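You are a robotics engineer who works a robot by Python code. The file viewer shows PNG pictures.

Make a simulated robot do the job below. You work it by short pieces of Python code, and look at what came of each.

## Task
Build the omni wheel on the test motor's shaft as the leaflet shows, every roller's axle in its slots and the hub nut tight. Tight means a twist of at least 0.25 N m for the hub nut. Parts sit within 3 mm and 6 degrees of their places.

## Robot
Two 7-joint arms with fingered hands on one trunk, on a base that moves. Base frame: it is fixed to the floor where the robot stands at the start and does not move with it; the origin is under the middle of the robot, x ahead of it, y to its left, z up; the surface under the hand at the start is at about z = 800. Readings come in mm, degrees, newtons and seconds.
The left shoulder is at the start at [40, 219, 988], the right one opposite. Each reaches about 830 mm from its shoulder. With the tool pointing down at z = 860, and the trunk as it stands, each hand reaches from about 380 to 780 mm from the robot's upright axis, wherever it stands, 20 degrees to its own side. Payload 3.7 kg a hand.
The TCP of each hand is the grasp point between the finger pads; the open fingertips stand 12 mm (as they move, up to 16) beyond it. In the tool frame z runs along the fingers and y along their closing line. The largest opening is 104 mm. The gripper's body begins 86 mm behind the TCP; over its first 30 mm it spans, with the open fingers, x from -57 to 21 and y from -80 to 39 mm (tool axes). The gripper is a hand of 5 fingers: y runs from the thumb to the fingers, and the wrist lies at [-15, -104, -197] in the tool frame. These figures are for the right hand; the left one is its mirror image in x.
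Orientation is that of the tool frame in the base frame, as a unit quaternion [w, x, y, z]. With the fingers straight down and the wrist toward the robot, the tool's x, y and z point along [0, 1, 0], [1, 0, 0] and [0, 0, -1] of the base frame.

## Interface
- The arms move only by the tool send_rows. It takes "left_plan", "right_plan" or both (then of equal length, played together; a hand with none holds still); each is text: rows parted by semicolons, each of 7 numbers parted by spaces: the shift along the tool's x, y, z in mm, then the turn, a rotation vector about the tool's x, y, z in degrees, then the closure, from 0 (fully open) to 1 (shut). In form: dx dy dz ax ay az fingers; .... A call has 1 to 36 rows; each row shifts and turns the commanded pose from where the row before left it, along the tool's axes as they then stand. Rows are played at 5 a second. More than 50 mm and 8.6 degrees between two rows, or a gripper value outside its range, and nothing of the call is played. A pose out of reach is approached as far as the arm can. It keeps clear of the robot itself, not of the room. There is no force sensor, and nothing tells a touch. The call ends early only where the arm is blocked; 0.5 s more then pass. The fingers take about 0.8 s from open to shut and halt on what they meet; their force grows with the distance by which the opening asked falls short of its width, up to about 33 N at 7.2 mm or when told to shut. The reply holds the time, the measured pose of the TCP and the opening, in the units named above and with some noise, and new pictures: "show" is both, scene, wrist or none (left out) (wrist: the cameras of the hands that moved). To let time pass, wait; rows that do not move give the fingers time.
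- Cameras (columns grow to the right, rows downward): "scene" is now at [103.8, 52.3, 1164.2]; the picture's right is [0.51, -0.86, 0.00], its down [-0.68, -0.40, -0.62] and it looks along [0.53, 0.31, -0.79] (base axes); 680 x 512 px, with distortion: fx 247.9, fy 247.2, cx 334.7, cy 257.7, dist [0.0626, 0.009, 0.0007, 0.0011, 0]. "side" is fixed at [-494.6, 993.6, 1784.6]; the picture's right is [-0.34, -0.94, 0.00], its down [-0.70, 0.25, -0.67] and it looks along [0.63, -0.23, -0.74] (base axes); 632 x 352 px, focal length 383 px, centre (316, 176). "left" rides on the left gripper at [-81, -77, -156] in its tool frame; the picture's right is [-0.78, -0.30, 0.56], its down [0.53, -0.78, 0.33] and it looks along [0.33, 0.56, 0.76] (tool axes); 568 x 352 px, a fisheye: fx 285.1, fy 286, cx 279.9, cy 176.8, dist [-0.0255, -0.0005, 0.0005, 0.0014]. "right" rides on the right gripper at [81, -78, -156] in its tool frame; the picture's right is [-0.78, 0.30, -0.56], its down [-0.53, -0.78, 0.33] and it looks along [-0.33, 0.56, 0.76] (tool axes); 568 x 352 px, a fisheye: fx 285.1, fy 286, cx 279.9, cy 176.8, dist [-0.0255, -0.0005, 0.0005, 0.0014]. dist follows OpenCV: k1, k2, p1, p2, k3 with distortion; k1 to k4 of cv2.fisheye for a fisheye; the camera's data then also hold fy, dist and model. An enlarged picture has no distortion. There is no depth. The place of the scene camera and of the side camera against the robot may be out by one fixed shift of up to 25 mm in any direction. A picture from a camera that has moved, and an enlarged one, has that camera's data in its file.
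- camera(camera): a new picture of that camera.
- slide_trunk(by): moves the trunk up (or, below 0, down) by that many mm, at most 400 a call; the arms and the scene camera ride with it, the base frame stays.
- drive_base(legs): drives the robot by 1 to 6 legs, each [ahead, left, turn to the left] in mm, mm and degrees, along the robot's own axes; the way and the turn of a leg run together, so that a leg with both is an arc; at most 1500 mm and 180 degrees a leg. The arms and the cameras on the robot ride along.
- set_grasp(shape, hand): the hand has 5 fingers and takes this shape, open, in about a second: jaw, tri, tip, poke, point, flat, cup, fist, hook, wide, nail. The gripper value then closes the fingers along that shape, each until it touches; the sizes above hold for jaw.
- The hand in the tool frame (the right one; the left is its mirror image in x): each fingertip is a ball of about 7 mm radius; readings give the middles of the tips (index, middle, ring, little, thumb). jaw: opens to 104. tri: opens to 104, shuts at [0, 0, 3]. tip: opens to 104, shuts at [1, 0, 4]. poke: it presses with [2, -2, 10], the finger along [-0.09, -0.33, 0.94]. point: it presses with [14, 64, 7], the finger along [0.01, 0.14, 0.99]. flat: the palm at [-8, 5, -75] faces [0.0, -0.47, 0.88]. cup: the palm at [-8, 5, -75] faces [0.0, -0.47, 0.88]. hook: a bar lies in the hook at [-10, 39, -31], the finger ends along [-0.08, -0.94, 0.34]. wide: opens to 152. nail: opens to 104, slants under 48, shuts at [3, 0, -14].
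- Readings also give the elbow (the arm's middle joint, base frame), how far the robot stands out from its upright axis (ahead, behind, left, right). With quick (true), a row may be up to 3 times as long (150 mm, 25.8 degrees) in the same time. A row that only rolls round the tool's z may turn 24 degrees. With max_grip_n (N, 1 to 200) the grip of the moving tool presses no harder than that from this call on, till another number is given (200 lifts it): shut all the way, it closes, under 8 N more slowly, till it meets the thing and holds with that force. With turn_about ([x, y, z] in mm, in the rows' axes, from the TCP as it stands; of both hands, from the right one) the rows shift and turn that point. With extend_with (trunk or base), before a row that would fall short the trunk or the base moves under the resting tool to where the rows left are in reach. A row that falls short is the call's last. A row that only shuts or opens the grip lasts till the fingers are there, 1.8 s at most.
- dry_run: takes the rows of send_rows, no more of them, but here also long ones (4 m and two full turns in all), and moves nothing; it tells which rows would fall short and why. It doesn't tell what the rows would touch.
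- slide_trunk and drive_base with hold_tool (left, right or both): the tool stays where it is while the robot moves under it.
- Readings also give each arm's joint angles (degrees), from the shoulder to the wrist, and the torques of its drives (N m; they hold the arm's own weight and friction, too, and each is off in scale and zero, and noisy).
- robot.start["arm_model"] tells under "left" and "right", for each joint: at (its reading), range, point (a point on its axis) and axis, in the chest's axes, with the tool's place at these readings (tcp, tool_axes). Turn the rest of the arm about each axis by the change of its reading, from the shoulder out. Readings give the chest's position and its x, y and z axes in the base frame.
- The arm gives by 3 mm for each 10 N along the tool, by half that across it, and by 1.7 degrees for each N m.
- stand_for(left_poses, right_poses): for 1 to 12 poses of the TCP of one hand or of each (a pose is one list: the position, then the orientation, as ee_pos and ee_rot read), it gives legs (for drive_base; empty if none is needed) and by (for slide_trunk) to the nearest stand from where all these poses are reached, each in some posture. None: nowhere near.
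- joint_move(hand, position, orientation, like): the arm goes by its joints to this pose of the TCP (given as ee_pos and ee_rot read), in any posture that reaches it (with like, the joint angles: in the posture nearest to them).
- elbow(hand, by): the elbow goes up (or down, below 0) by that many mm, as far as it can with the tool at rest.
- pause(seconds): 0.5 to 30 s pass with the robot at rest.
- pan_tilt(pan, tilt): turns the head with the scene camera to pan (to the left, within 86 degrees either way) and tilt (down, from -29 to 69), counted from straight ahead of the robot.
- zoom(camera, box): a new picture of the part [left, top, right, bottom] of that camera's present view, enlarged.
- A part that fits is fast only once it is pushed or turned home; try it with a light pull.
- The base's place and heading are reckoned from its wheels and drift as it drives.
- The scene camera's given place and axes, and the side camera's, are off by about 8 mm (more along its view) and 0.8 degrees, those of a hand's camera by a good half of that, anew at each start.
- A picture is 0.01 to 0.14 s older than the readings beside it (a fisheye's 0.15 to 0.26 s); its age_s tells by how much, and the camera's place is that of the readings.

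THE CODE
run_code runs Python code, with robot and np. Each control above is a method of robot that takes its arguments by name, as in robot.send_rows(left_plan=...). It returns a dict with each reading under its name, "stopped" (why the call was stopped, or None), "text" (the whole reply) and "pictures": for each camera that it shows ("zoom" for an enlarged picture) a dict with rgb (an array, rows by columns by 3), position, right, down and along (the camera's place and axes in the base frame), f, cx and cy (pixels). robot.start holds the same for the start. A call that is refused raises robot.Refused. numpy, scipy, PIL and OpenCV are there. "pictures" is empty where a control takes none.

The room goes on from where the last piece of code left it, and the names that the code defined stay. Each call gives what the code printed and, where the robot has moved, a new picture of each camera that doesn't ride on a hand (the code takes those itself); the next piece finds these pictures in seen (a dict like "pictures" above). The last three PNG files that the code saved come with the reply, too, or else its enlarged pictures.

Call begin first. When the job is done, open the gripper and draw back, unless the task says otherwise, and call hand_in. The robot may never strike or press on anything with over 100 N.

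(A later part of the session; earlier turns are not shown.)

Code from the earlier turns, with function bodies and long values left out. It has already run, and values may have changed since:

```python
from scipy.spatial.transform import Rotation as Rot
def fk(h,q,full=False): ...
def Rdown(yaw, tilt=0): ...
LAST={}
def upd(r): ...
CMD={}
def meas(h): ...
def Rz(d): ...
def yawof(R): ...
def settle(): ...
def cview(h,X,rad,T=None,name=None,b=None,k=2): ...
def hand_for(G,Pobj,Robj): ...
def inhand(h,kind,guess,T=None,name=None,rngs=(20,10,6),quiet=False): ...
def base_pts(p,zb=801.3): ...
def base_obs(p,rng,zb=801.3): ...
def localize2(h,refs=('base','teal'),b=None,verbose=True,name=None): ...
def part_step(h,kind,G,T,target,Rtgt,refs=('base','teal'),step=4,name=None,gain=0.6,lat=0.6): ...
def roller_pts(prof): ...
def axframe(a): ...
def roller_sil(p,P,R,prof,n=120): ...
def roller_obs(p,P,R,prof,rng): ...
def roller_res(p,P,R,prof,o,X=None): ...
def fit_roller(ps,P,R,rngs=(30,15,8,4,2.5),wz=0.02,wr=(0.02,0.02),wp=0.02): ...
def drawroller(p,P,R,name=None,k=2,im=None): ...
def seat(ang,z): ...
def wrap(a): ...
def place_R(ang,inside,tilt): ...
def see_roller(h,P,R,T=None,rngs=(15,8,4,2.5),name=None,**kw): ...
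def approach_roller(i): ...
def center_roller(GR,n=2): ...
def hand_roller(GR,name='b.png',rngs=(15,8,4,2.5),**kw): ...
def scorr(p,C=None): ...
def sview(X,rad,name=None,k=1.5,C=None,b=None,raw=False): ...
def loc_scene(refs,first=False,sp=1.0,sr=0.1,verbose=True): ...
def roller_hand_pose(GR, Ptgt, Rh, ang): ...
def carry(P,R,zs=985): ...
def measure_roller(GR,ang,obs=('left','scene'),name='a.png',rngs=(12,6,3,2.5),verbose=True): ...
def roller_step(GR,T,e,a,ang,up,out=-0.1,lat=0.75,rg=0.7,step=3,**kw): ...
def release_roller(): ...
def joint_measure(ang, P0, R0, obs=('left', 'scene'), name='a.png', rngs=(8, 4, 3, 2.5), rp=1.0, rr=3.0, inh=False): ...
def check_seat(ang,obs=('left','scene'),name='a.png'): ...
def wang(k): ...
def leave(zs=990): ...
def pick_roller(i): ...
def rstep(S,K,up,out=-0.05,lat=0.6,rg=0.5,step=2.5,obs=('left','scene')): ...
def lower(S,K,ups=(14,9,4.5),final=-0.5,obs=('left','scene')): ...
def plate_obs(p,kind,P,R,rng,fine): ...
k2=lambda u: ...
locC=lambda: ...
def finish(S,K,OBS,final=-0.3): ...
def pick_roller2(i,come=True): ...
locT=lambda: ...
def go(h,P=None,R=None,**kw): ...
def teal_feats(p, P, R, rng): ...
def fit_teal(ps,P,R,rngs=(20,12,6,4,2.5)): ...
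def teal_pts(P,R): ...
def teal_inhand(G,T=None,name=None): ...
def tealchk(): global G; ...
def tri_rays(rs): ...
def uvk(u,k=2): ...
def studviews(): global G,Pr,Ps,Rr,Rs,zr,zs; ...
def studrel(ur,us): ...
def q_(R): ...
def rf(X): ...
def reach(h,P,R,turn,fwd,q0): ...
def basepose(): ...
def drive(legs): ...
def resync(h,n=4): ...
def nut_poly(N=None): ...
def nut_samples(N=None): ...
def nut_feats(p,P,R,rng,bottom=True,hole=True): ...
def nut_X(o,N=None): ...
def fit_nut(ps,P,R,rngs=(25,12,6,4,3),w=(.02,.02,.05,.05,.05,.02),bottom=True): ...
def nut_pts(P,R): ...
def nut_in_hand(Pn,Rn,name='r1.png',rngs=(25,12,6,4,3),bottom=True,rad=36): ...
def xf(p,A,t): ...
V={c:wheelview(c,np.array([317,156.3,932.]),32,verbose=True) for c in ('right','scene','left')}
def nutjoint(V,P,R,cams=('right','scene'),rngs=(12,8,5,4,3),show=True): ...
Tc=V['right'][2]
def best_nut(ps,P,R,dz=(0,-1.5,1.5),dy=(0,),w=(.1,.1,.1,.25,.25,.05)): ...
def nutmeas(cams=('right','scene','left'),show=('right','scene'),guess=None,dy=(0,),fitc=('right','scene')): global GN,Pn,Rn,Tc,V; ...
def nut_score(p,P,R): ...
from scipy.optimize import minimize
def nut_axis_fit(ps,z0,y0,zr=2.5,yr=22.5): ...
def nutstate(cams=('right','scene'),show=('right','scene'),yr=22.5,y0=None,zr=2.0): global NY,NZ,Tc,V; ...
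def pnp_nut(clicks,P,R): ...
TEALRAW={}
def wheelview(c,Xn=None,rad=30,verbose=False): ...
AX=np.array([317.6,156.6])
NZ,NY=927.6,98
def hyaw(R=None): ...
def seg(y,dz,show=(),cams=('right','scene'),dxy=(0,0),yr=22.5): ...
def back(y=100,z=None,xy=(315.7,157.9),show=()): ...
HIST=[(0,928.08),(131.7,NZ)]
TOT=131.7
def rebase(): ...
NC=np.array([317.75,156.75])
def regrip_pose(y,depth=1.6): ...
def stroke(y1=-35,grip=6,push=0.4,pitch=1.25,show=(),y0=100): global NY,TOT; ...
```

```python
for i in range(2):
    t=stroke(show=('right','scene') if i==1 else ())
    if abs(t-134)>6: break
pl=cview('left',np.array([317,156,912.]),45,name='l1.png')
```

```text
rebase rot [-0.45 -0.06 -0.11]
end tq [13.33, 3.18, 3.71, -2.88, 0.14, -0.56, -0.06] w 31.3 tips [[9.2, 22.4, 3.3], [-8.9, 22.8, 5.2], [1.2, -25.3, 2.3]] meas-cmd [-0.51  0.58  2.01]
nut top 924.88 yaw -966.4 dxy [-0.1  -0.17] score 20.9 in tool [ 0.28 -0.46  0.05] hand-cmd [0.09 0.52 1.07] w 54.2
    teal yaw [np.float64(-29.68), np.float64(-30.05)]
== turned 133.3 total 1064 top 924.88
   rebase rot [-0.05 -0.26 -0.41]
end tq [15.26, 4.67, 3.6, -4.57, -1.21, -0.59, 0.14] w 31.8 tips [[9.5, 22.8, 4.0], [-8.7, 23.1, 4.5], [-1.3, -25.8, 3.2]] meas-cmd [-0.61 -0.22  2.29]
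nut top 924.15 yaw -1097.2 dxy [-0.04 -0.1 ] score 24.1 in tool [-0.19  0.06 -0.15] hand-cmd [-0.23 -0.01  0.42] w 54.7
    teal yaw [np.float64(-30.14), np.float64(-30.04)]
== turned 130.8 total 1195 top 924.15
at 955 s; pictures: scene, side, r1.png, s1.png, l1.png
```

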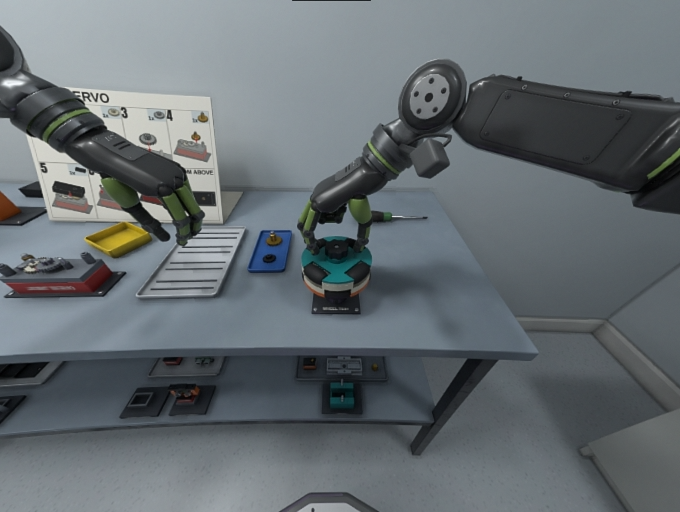

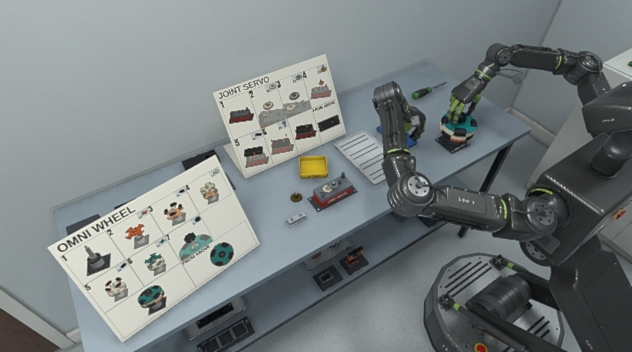

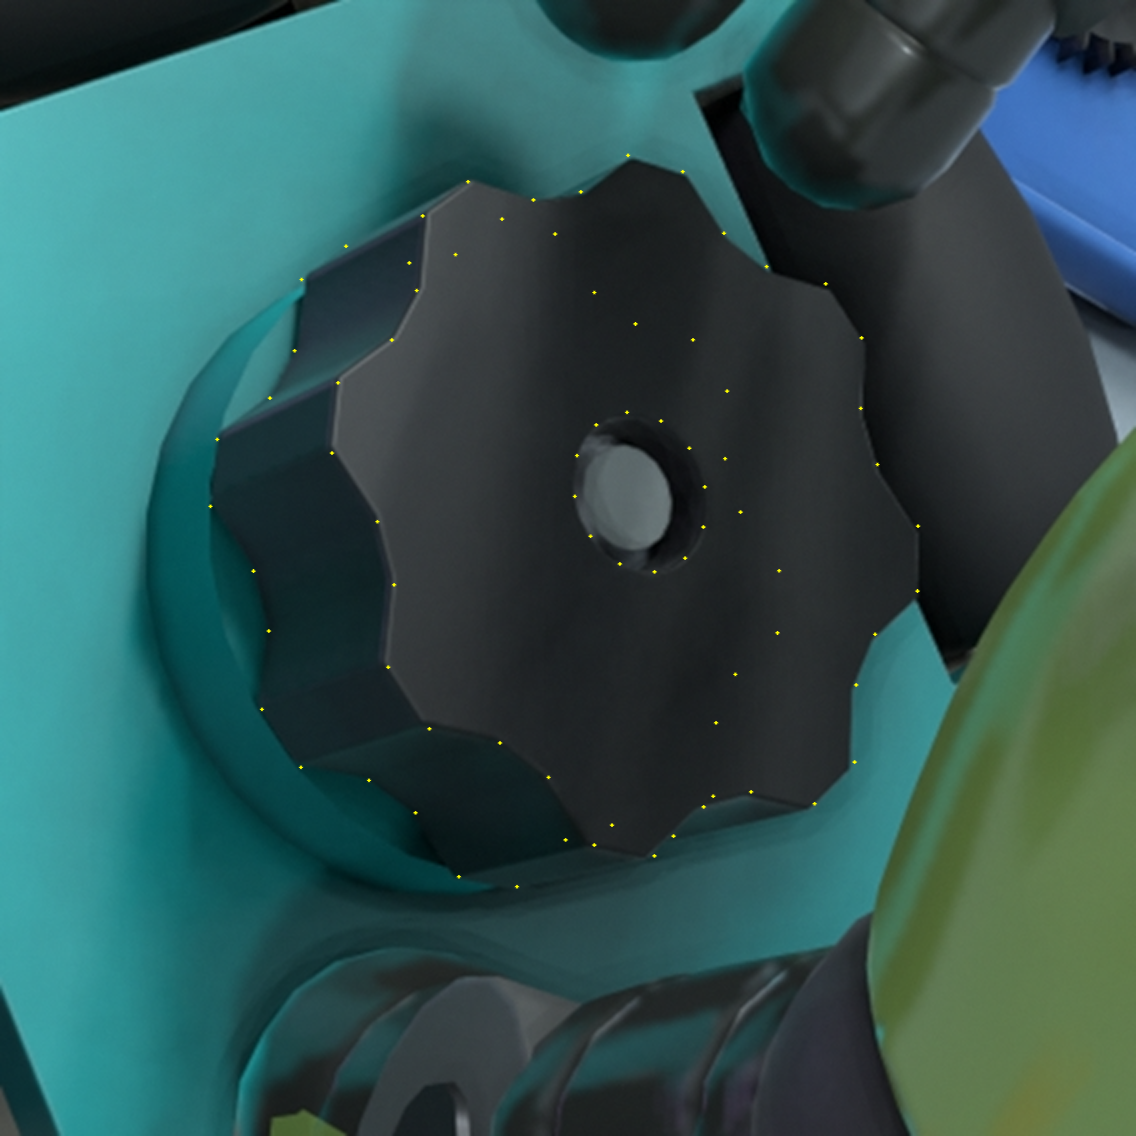

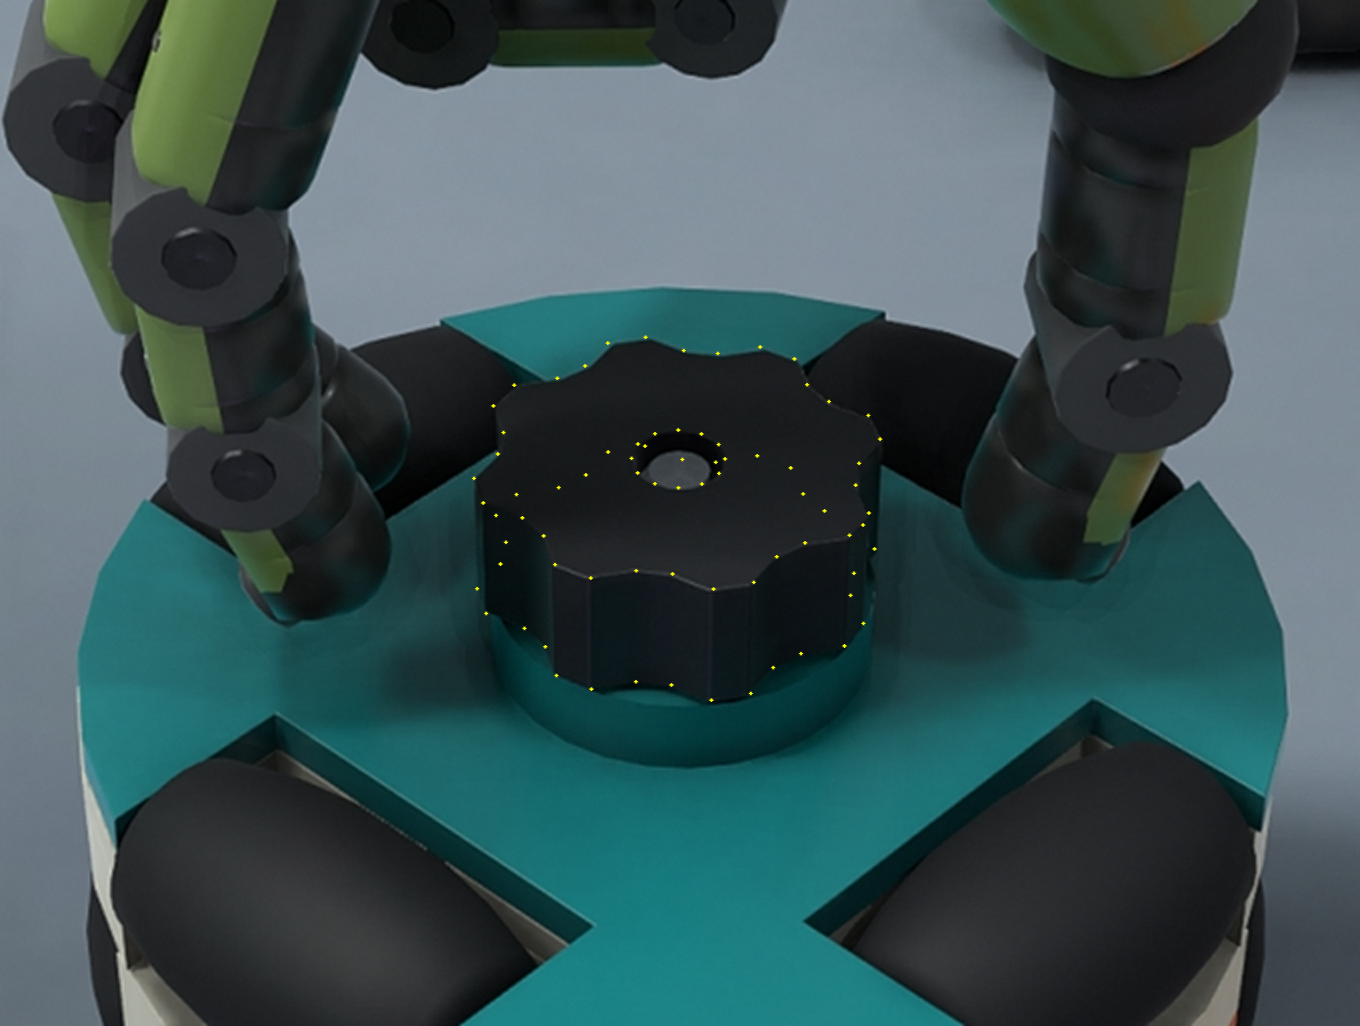

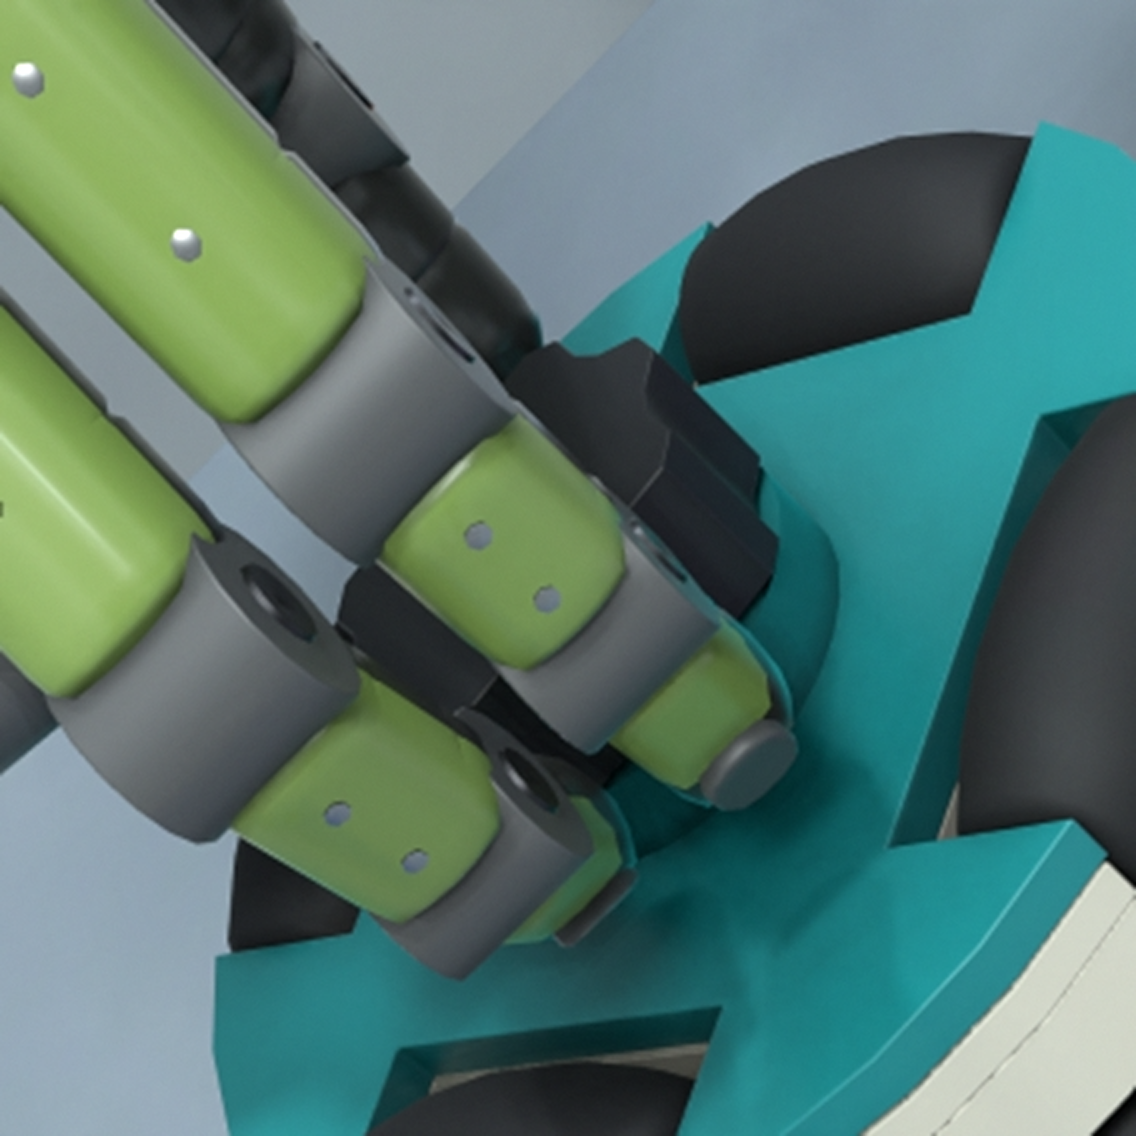

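```python
def quick_yaw(y0,yr=21):
    global V,Tc,NY
    V={'right':wheelview('right',np.array([*AX,NZ-8]),32)};Tc=V['right'][2];p=V['right'][1]
    sc=lambda x:nut_score(p,np.array([AX[0]+x[2],AX[1]+x[3],x[0]]),Rz(x[1]))
    C=sorted(((sc([z,y,0,0]),z,y) for z in NZ+np.array([-.6,-.3,0,.3]) for y in np.arange(y0-yr,y0+yr,1.5)),reverse=True);best=None
    for s,z,y in C[:3]:
        x0=np.array([z,y,0,0]);r=minimize(lambda x:-sc(x)+0.5*(x[2]**2+x[3]**2+(x[0]-NZ)**2),x0,method='Nelder-Mead',options=dict(initial_simplex=np.r_[[x0],x0+np.diag([.25,1,.25,.25])],xatol=0.03,fatol=0.03))
        if best is None or r.fun<best.fun: best=r
    NY=best.x[1];return best.x,-best.fun
def fine_stroke(ys,grip,y0=100,stop_slip=9,depth=1.8):
    rebase();go('right',*regrip_pose(y0,depth),step=1.5,quiet=True)
    go('right',g=1.0,hold=3,max_grip_n=grip,quiet=True);settle();x,s=quick_yaw(NY);n0=NY;print('gripped',round(NY,1),LAST['right_joint torques'],LAST['right_width'])
    for y in ys:
        d=hyaw()-y;prev=NY
        go('right',CMD['right'][0]+[-0.9*d/135,0,-1.25*d/360],Rdown(y),astep=3,quiet=True);settle()
        x,s=quick_yaw(NY-d/2,yr=d/2+6);slip=(y0-y)-(n0-NY)
        print(f'hand {y} nut turned {prev-NY:.1f} slip {slip:.1f} z {x[0]:.2f} sc {s:.1f} teal {yawof(TEALRAW["right"][1]):.2f}',LAST['right_joint torques'],LAST['right_width'])
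        if slip>stop_slip: return True
    return False
def open_back(y0=100,show=('right','scene')):
    global TOT
    go('right',CMD['right'][0]+[0,0,0.3],g=0.48,hold=3,quiet=True)
    go('right',regrip_pose(y0)[0]+[0,0,0.3],Rdown(y0),astep=7.5,quiet=True);settle()
    nutstate(zr=1.0,yr=10,show=show);TOT=97.5-NY;HIST.append((TOT,NZ));print('total',round(TOT,1),'teal yaw',[round(yawof(TEALRAW[c][1]),2) for c in ('right','scene')])
seated=fine_stroke(range(85,-36,-15),6)
open_back()
```

```text
rebase rot [0.35 0.34 0.54]
gripped -1098.2 [15.9, 1.12, 6.01, -1.88, -0.06, 0.64, -0.01] 31.4
hand 85 nut turned 14.1 slip 0.9 z 923.79 sc 10.6 teal -30.15 [15.9, 1.63, 6.01, -2.68, -0.35, 0.46, 0.02] 30.6
hand 70 nut turned 15.7 slip 0.2 z 923.92 sc 11.4 teal -30.14 [14.41, 1.28, 5.62, -2.97, -0.55, 0.64, -0.02] 32.0
hand 55 nut turned 14.1 slip 1.1 z 923.13 sc 12.4 teal -30.23 [13.92, 1.06, 4.49, -3.42, -0.89, 0.07, -0.04] 31.3
hand 40 nut turned 14.1 slip 2.0 z 923.80 sc 10.6 teal -30.09 [14.71, 1.84, 4.56, -3.98, -1.12, -0.35, -0.04] 31.3
hand 25 nut turned 13.8 slip 3.2 z 924.39 sc 10.9 teal -30.04 [14.3, 2.27, 4.72, -3.99, -0.88, -0.25, -0.02] 30.9
hand 10 nut turned 15.3 slip 2.9 z 924.05 sc 12.2 teal -30.04 [13.91, 2.12, 4.54, -3.86, -0.95, -0.12, 0.06] 30.8
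hand -5 nut turned 14.2 slip 3.7 z 923.81 sc 14.0 teal -30.11 [13.04, 2.98, 3.58, -3.49, -0.72, -0.3, 0.04] 30.8
hand -20 nut turned 15.5 slip 3.2 z 924.08 sc 14.5 teal -30.04 [14.33, 3.85, 3.46, -4.08, -1.03, -0.6, 0.06] 30.7
hand -35 nut turned 14.8 slip 3.4 z 923.97 sc 13.6 teal -30.09 [13.41, 3.44, 3.17, -3.05, -0.22, -0.55, -0.01] 30.5
nut top 923.37 yaw -1230.3 dxy [0.19 0.08] score 29.1 in tool [-0.29  0.63 -0.72] hand-cmd [ 0.   -0.41 -0.2 ] w 53.8
total 1327.8 teal yaw [np.float64(-29.99), np.float64(-29.9)]
at 982 s; pictures: scene, side, r1.png, s1.png
```

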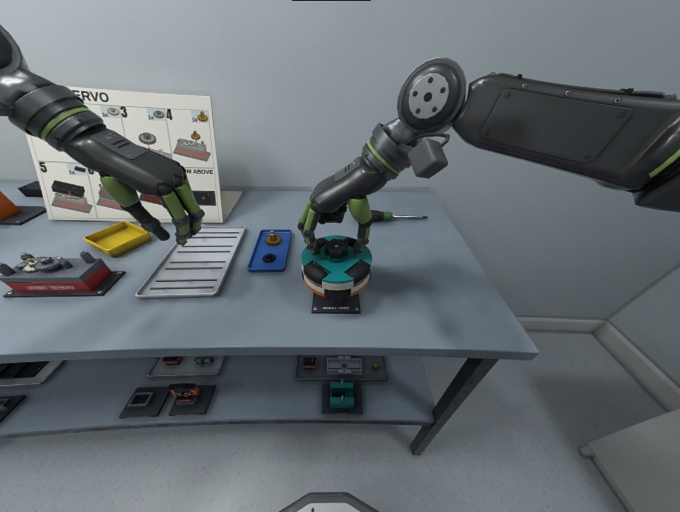

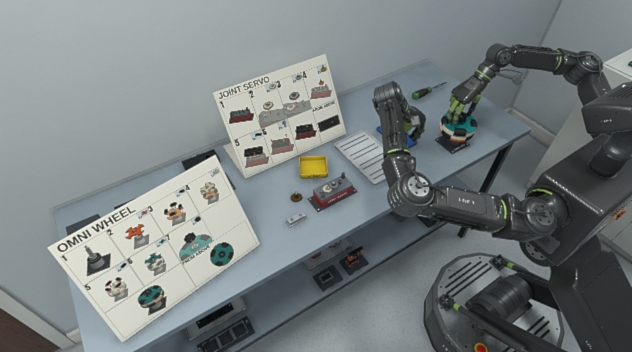

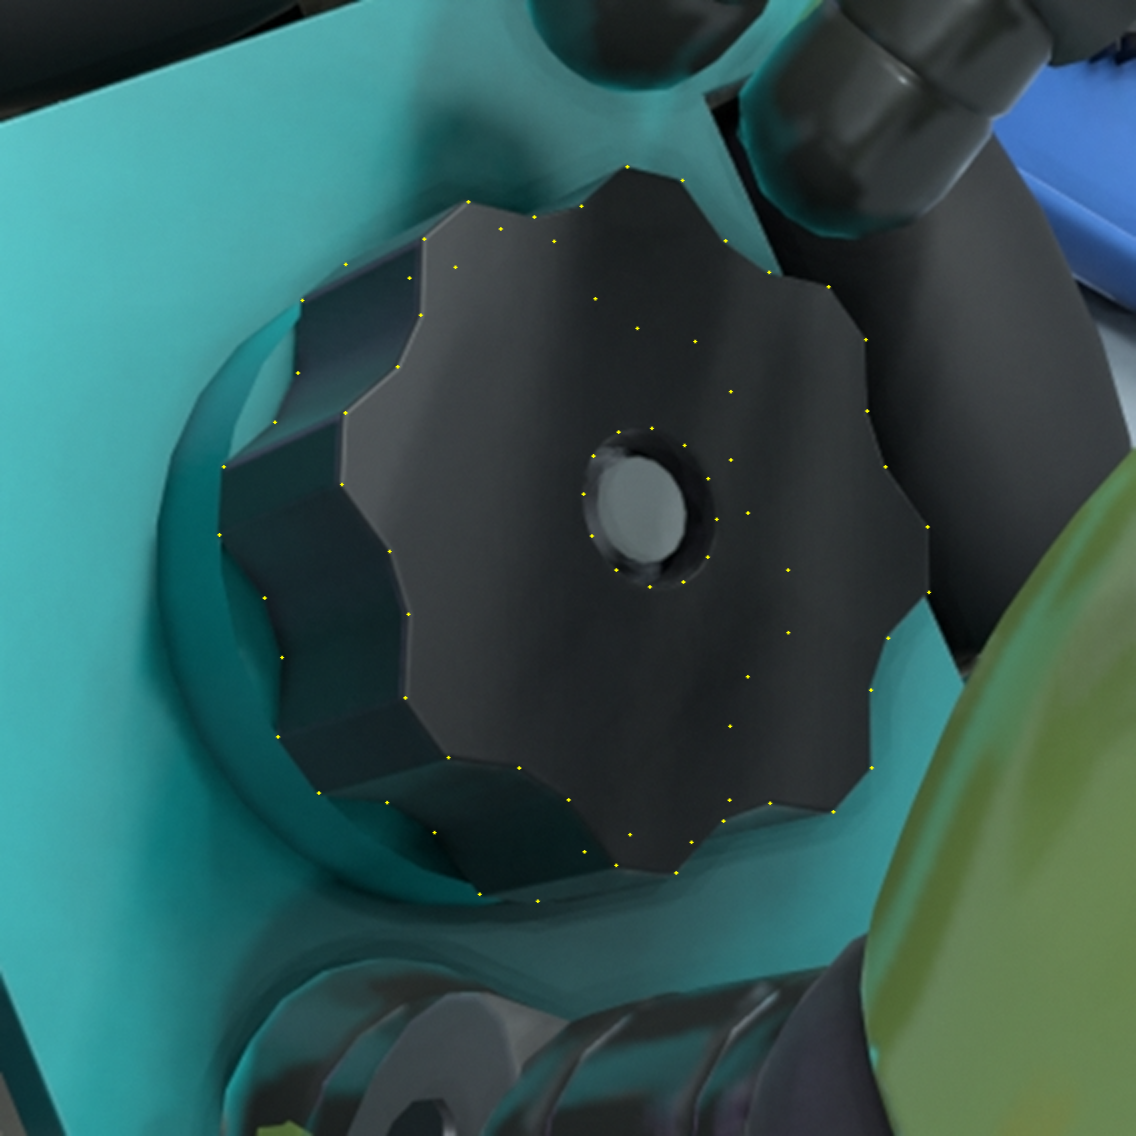

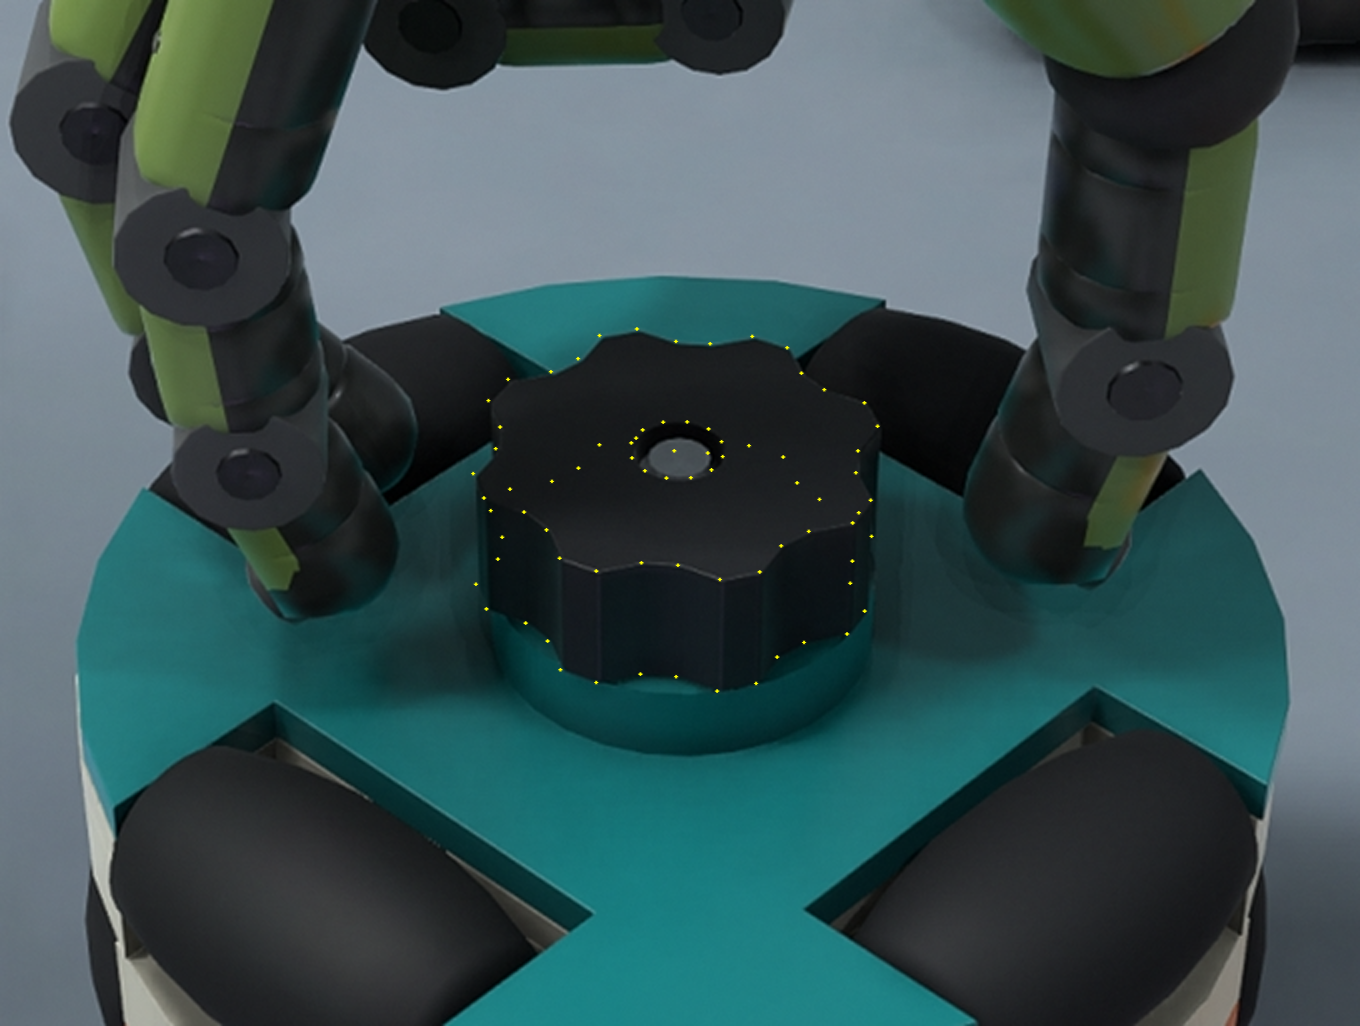

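```python
seated=fine_stroke(range(85,-36,-15),6);print(seated)
open_back()
```

```text
rebase rot [-0.26  0.01 -0.1 ]
gripped -1230.2 [15.58, 1.69, 5.59, -1.52, -0.02, 0.14, 0.0] 30.0
hand 85 nut turned 13.3 slip 1.7 z 922.78 sc 14.9 teal -30.10 [15.3, 2.16, 5.47, -2.92, -0.67, 0.52, -0.06] 30.2
hand 70 nut turned 14.4 slip 2.2 z 922.79 sc 16.6 teal -30.07 [13.37, 0.19, 4.56, -2.54, -0.5, 0.24, -0.01] 30.4
hand 55 nut turned 14.6 slip 2.6 z 923.40 sc 14.3 teal -30.14 [13.81, 0.61, 4.36, -2.97, -0.63, -0.04, -0.03] 29.5
hand 40 nut turned 16.2 slip 1.4 z 923.18 sc 12.2 teal -30.13 [13.57, 2.0, 3.84, -3.14, -0.72, -0.53, -0.06] 30.9
hand 25 nut turned 12.3 slip 4.1 z 923.48 sc 12.2 teal -30.07 [12.95, 1.21, 3.75, -3.28, -0.76, -0.31, -0.03] 29.9
hand 10 nut turned 15.4 slip 3.7 z 923.40 sc 13.6 teal -30.00 [12.93, 2.02, 3.21, -3.36, -0.7, -0.7, -0.06] 30.9
hand -5 nut turned 14.1 slip 4.6 z 923.23 sc 16.0 teal -30.29 [13.16, 3.27, 2.75, -3.2, -0.69, -0.79, -0.04] 30.7
hand -20 nut turned 14.2 slip 5.4 z 923.36 sc 14.8 teal -30.38 [13.59, 4.08, 3.33, -3.86, -0.75, -0.65, 0.03] 30.3
hand -35 nut turned 13.4 slip 7.0 z 923.81 sc 13.7 teal -30.27 [13.43, 4.02, 2.65, -3.47, -0.49, -0.65, 0.03] 30.3
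False
nut top 923.33 yaw -1358.4 dxy [ 0.05 -0.33] score 32.0 in tool [ 0.83  0.82 -2.24] hand-cmd [ 1.02 -0.8  -0.97] w 54.3
total 1455.9 teal yaw [np.float64(-30.34), np.float64(-30.31)]
at 1009 s; pictures: scene, side, r1.png, s1.png
```

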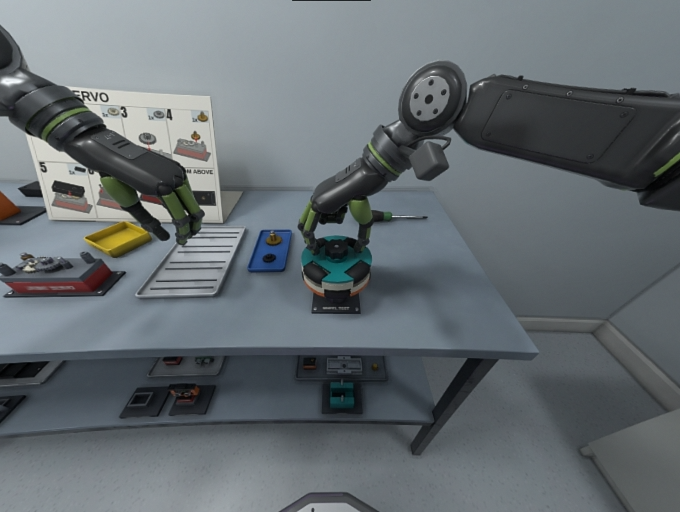

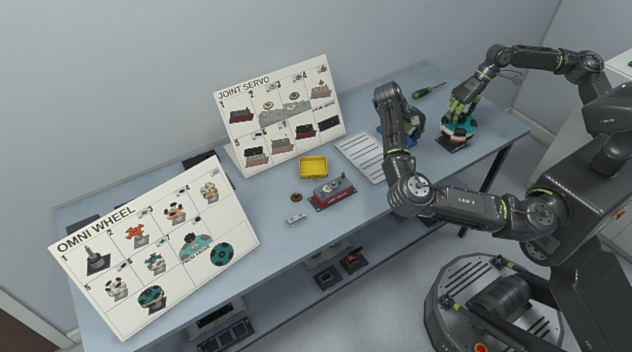

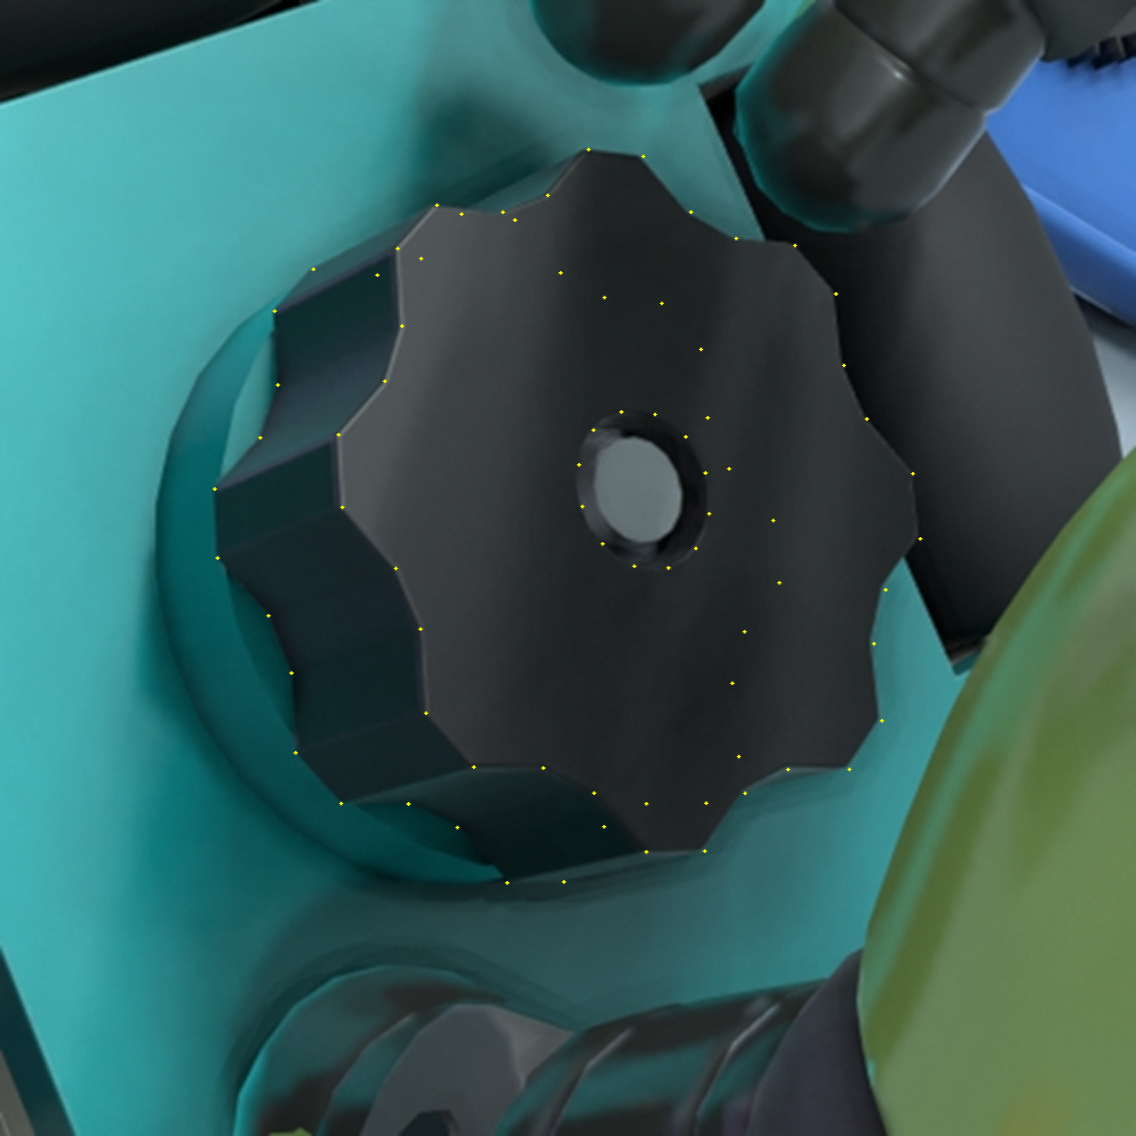

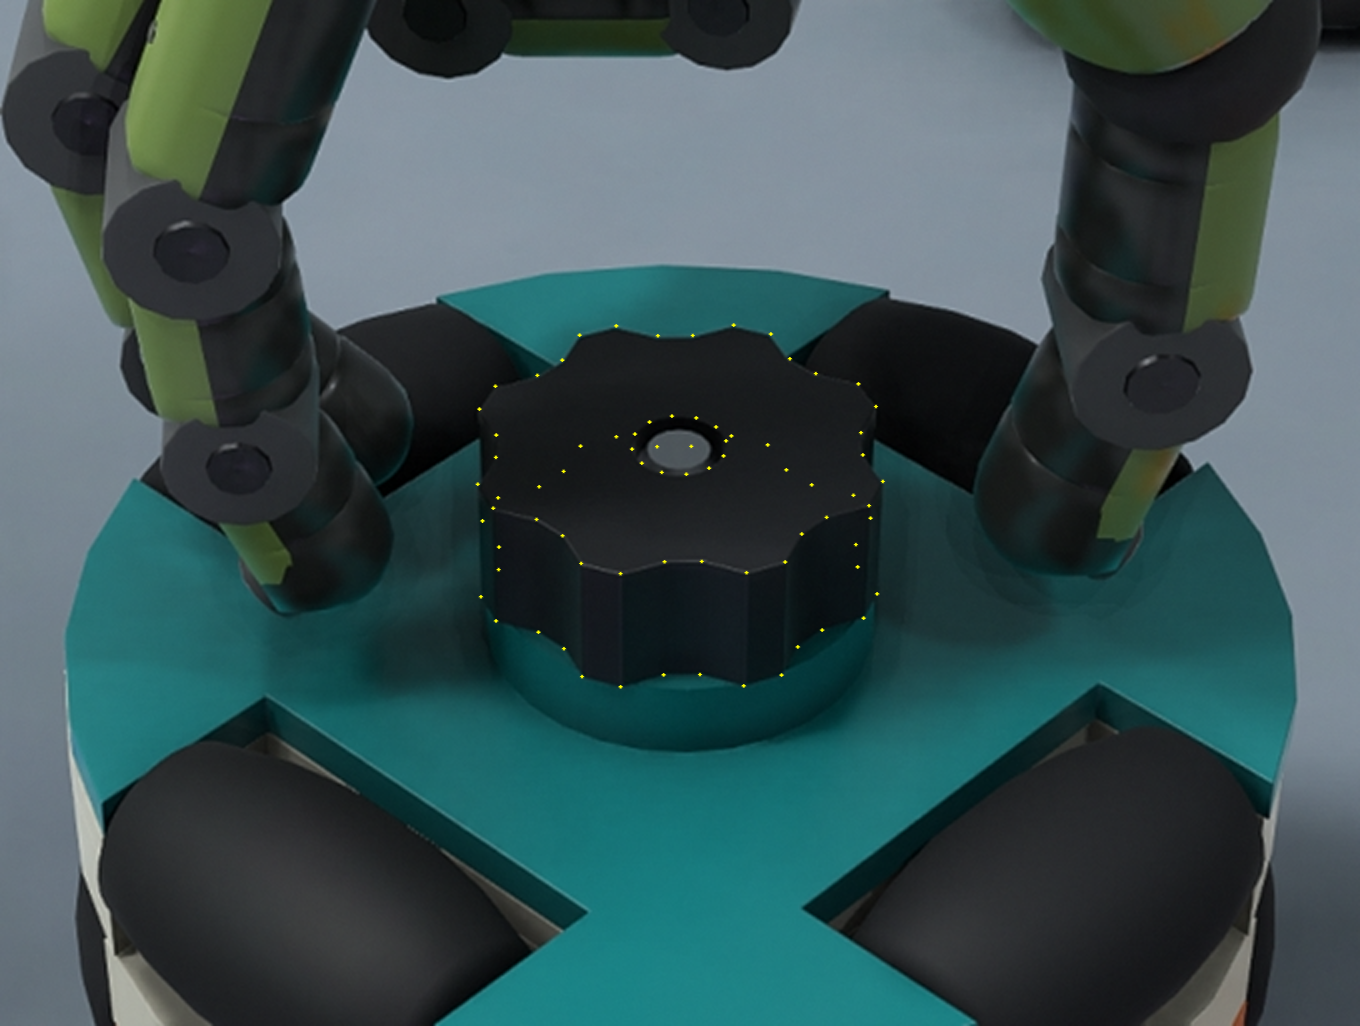

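```python
seated=fine_stroke(range(90,-36,-10),6,stop_slip=11);print(seated)
nutstate(zr=0.7,yr=6);print([round(yawof(TEALRAW[c][1]),2) for c in ('right','scene')],LAST['right_fingertips'])
```

```text
rebase rot [ 0.37 -0.2   0.35]
gripped -1357.4 [15.6, 0.18, 5.94, -1.71, 0.19, 0.63, 0.05] 32.6
hand 90 nut turned 4.9 slip 5.1 z 922.98 sc 13.5 teal -30.36 [14.8, -0.54, 5.89, -1.7, 0.18, 0.84, 0.13] 31.9
hand 80 nut turned 9.7 slip 5.3 z 922.69 sc 15.7 teal -30.55 [14.18, -0.25, 5.58, -1.79, 0.1, 0.6, 0.13] 31.2
hand 70 nut turned 5.9 slip 9.5 z 922.70 sc 13.0 teal -30.59 [14.03, 0.84, 5.23, -2.77, -0.41, 0.63, 0.06] 31.0
hand 60 nut turned -0.1 slip 19.6 z 922.82 sc 13.0 teal -30.73 [14.05, 0.43, 5.13, -3.08, -0.56, 0.47, 0.07] 31.7
True
nut top 922.59 yaw -1378.0 dxy [ 0.57 -0.25] score 27.8 in tool [-1.09 -0.21 -0.55] hand-cmd [-0.02  0.64  0.66] w 31.7
[np.float64(-30.73), np.float64(-30.81)] [[9.2, 20.5, 4.0], [-9.0, 22.9, 3.8], [-24.7, -3.8, -64.7], [-37.3, -5.5, -71.4], [-1.3, -25.2, 2.8]]
at 1020 s; pictures: scene, side, r1.png, s1.png
```

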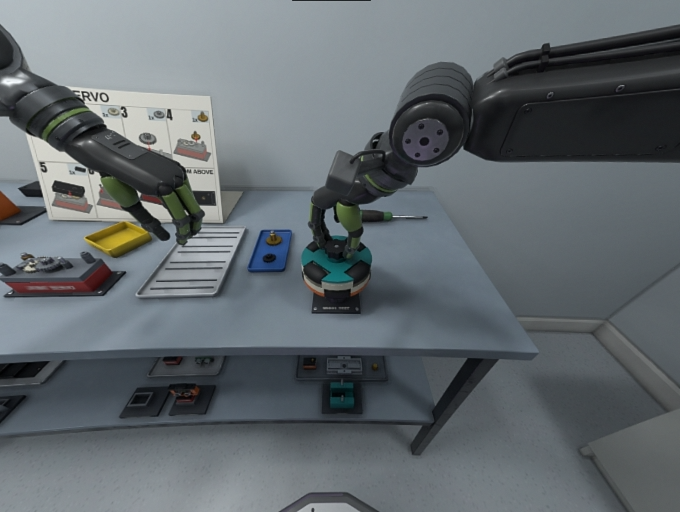

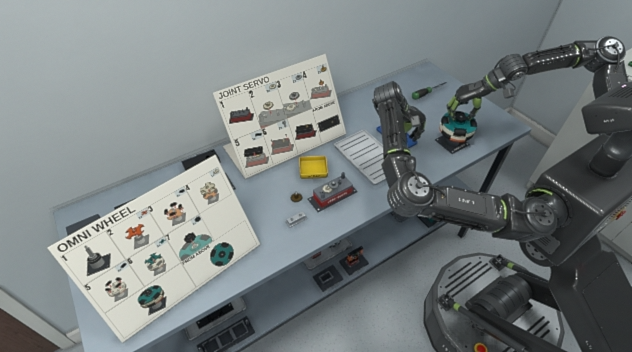

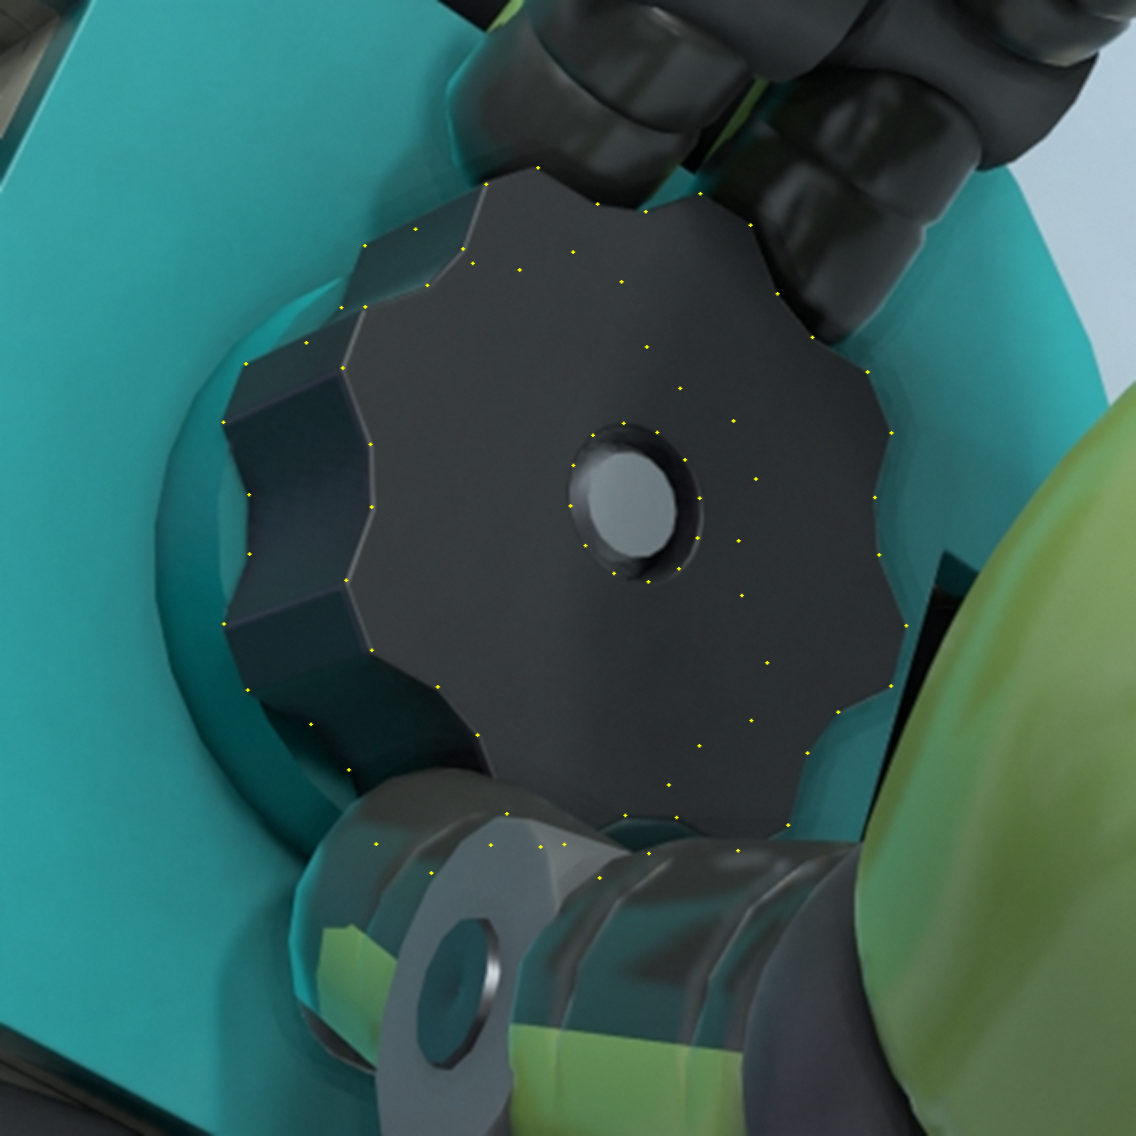

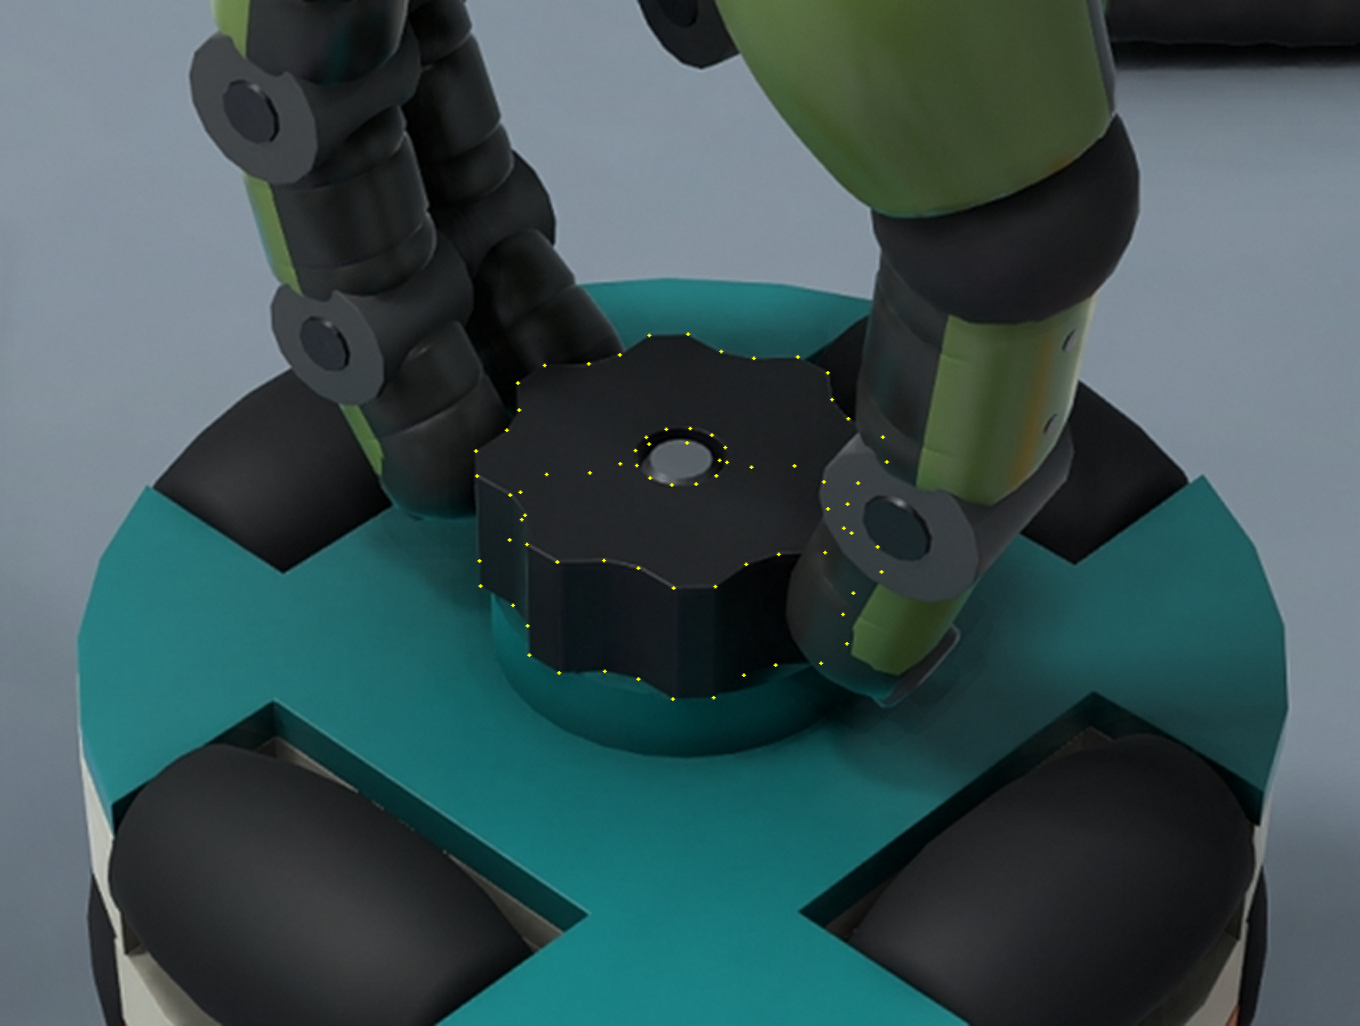

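```python
def tq(n=5):
    A=[];Q=[]
    for i in range(n): upd(robot.pause(seconds=0.5));A.append(LAST['right_joint torques']);Q.append(LAST['right_joint angles'])
    return np.mean(A,0),np.std(A,0),np.mean(Q,0)
def wrench(dt,q):
    p,r,pts,axs=fk('right',q,True);J=np.r_[np.cross(axs,(p-pts)/1000).T,axs.T]   # chest axes, about the TCP
    sg=np.array([.15,.15,.1,.1,.03,.03,.015]);A=J.T/sg[:,None];w=np.linalg.lstsq(A,dt/sg,rcond=None)[0];C=np.linalg.inv(A.T@A)
    return w,np.sqrt(np.diag(C)),dt-J.T@w
t1,s1,q1=tq()
go('right',g=0.55,hold=4,quiet=True);t0,s0,q0=tq()
print(t1,s1,t0,s0,q1-q0,sep='\n');print(wrench(t1-t0,q1))
nutstate(zr=0.7,yr=6,show=());print([round(yawof(TEALRAW[c][1]),2) for c in ('right','scene')])
```

```text
[14.08  0.47  5.2  -2.97 -0.46  0.49  0.1 ]
[0.03 0.32 0.12 0.11 0.07 0.04 0.02]
[13.96  0.22  5.3  -2.74 -0.42  0.67  0.04]
[0.04 0.06 0.06 0.04 0.01 0.01 0.  ]
[-0.1  0.   0.   0.   0.1  0.1 -0.2]
(array([ 0.23, -0.4 ,  0.48, -0.11,  0.08, -0.1 ]), array([0.45, 0.46, 0.28, 0.1 , 0.11, 0.05]), array([-0.01,  0.  ,  0.01, -0.  , -0.  , -0.  ,  0.  ]))
nut top 922.80 yaw -1377.7 dxy [ 0.33 -0.27] score 30.7 in tool [-0.64 -0.19 -0.8 ] hand-cmd [0.12 0.38 0.6 ] w 46.2
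[np.float64(-30.87), np.float64(-30.93)]
at 1026 s; pictures: scene, side, 2404_zoom.png, 2406_zoom.png, 2407_zoom.png
```

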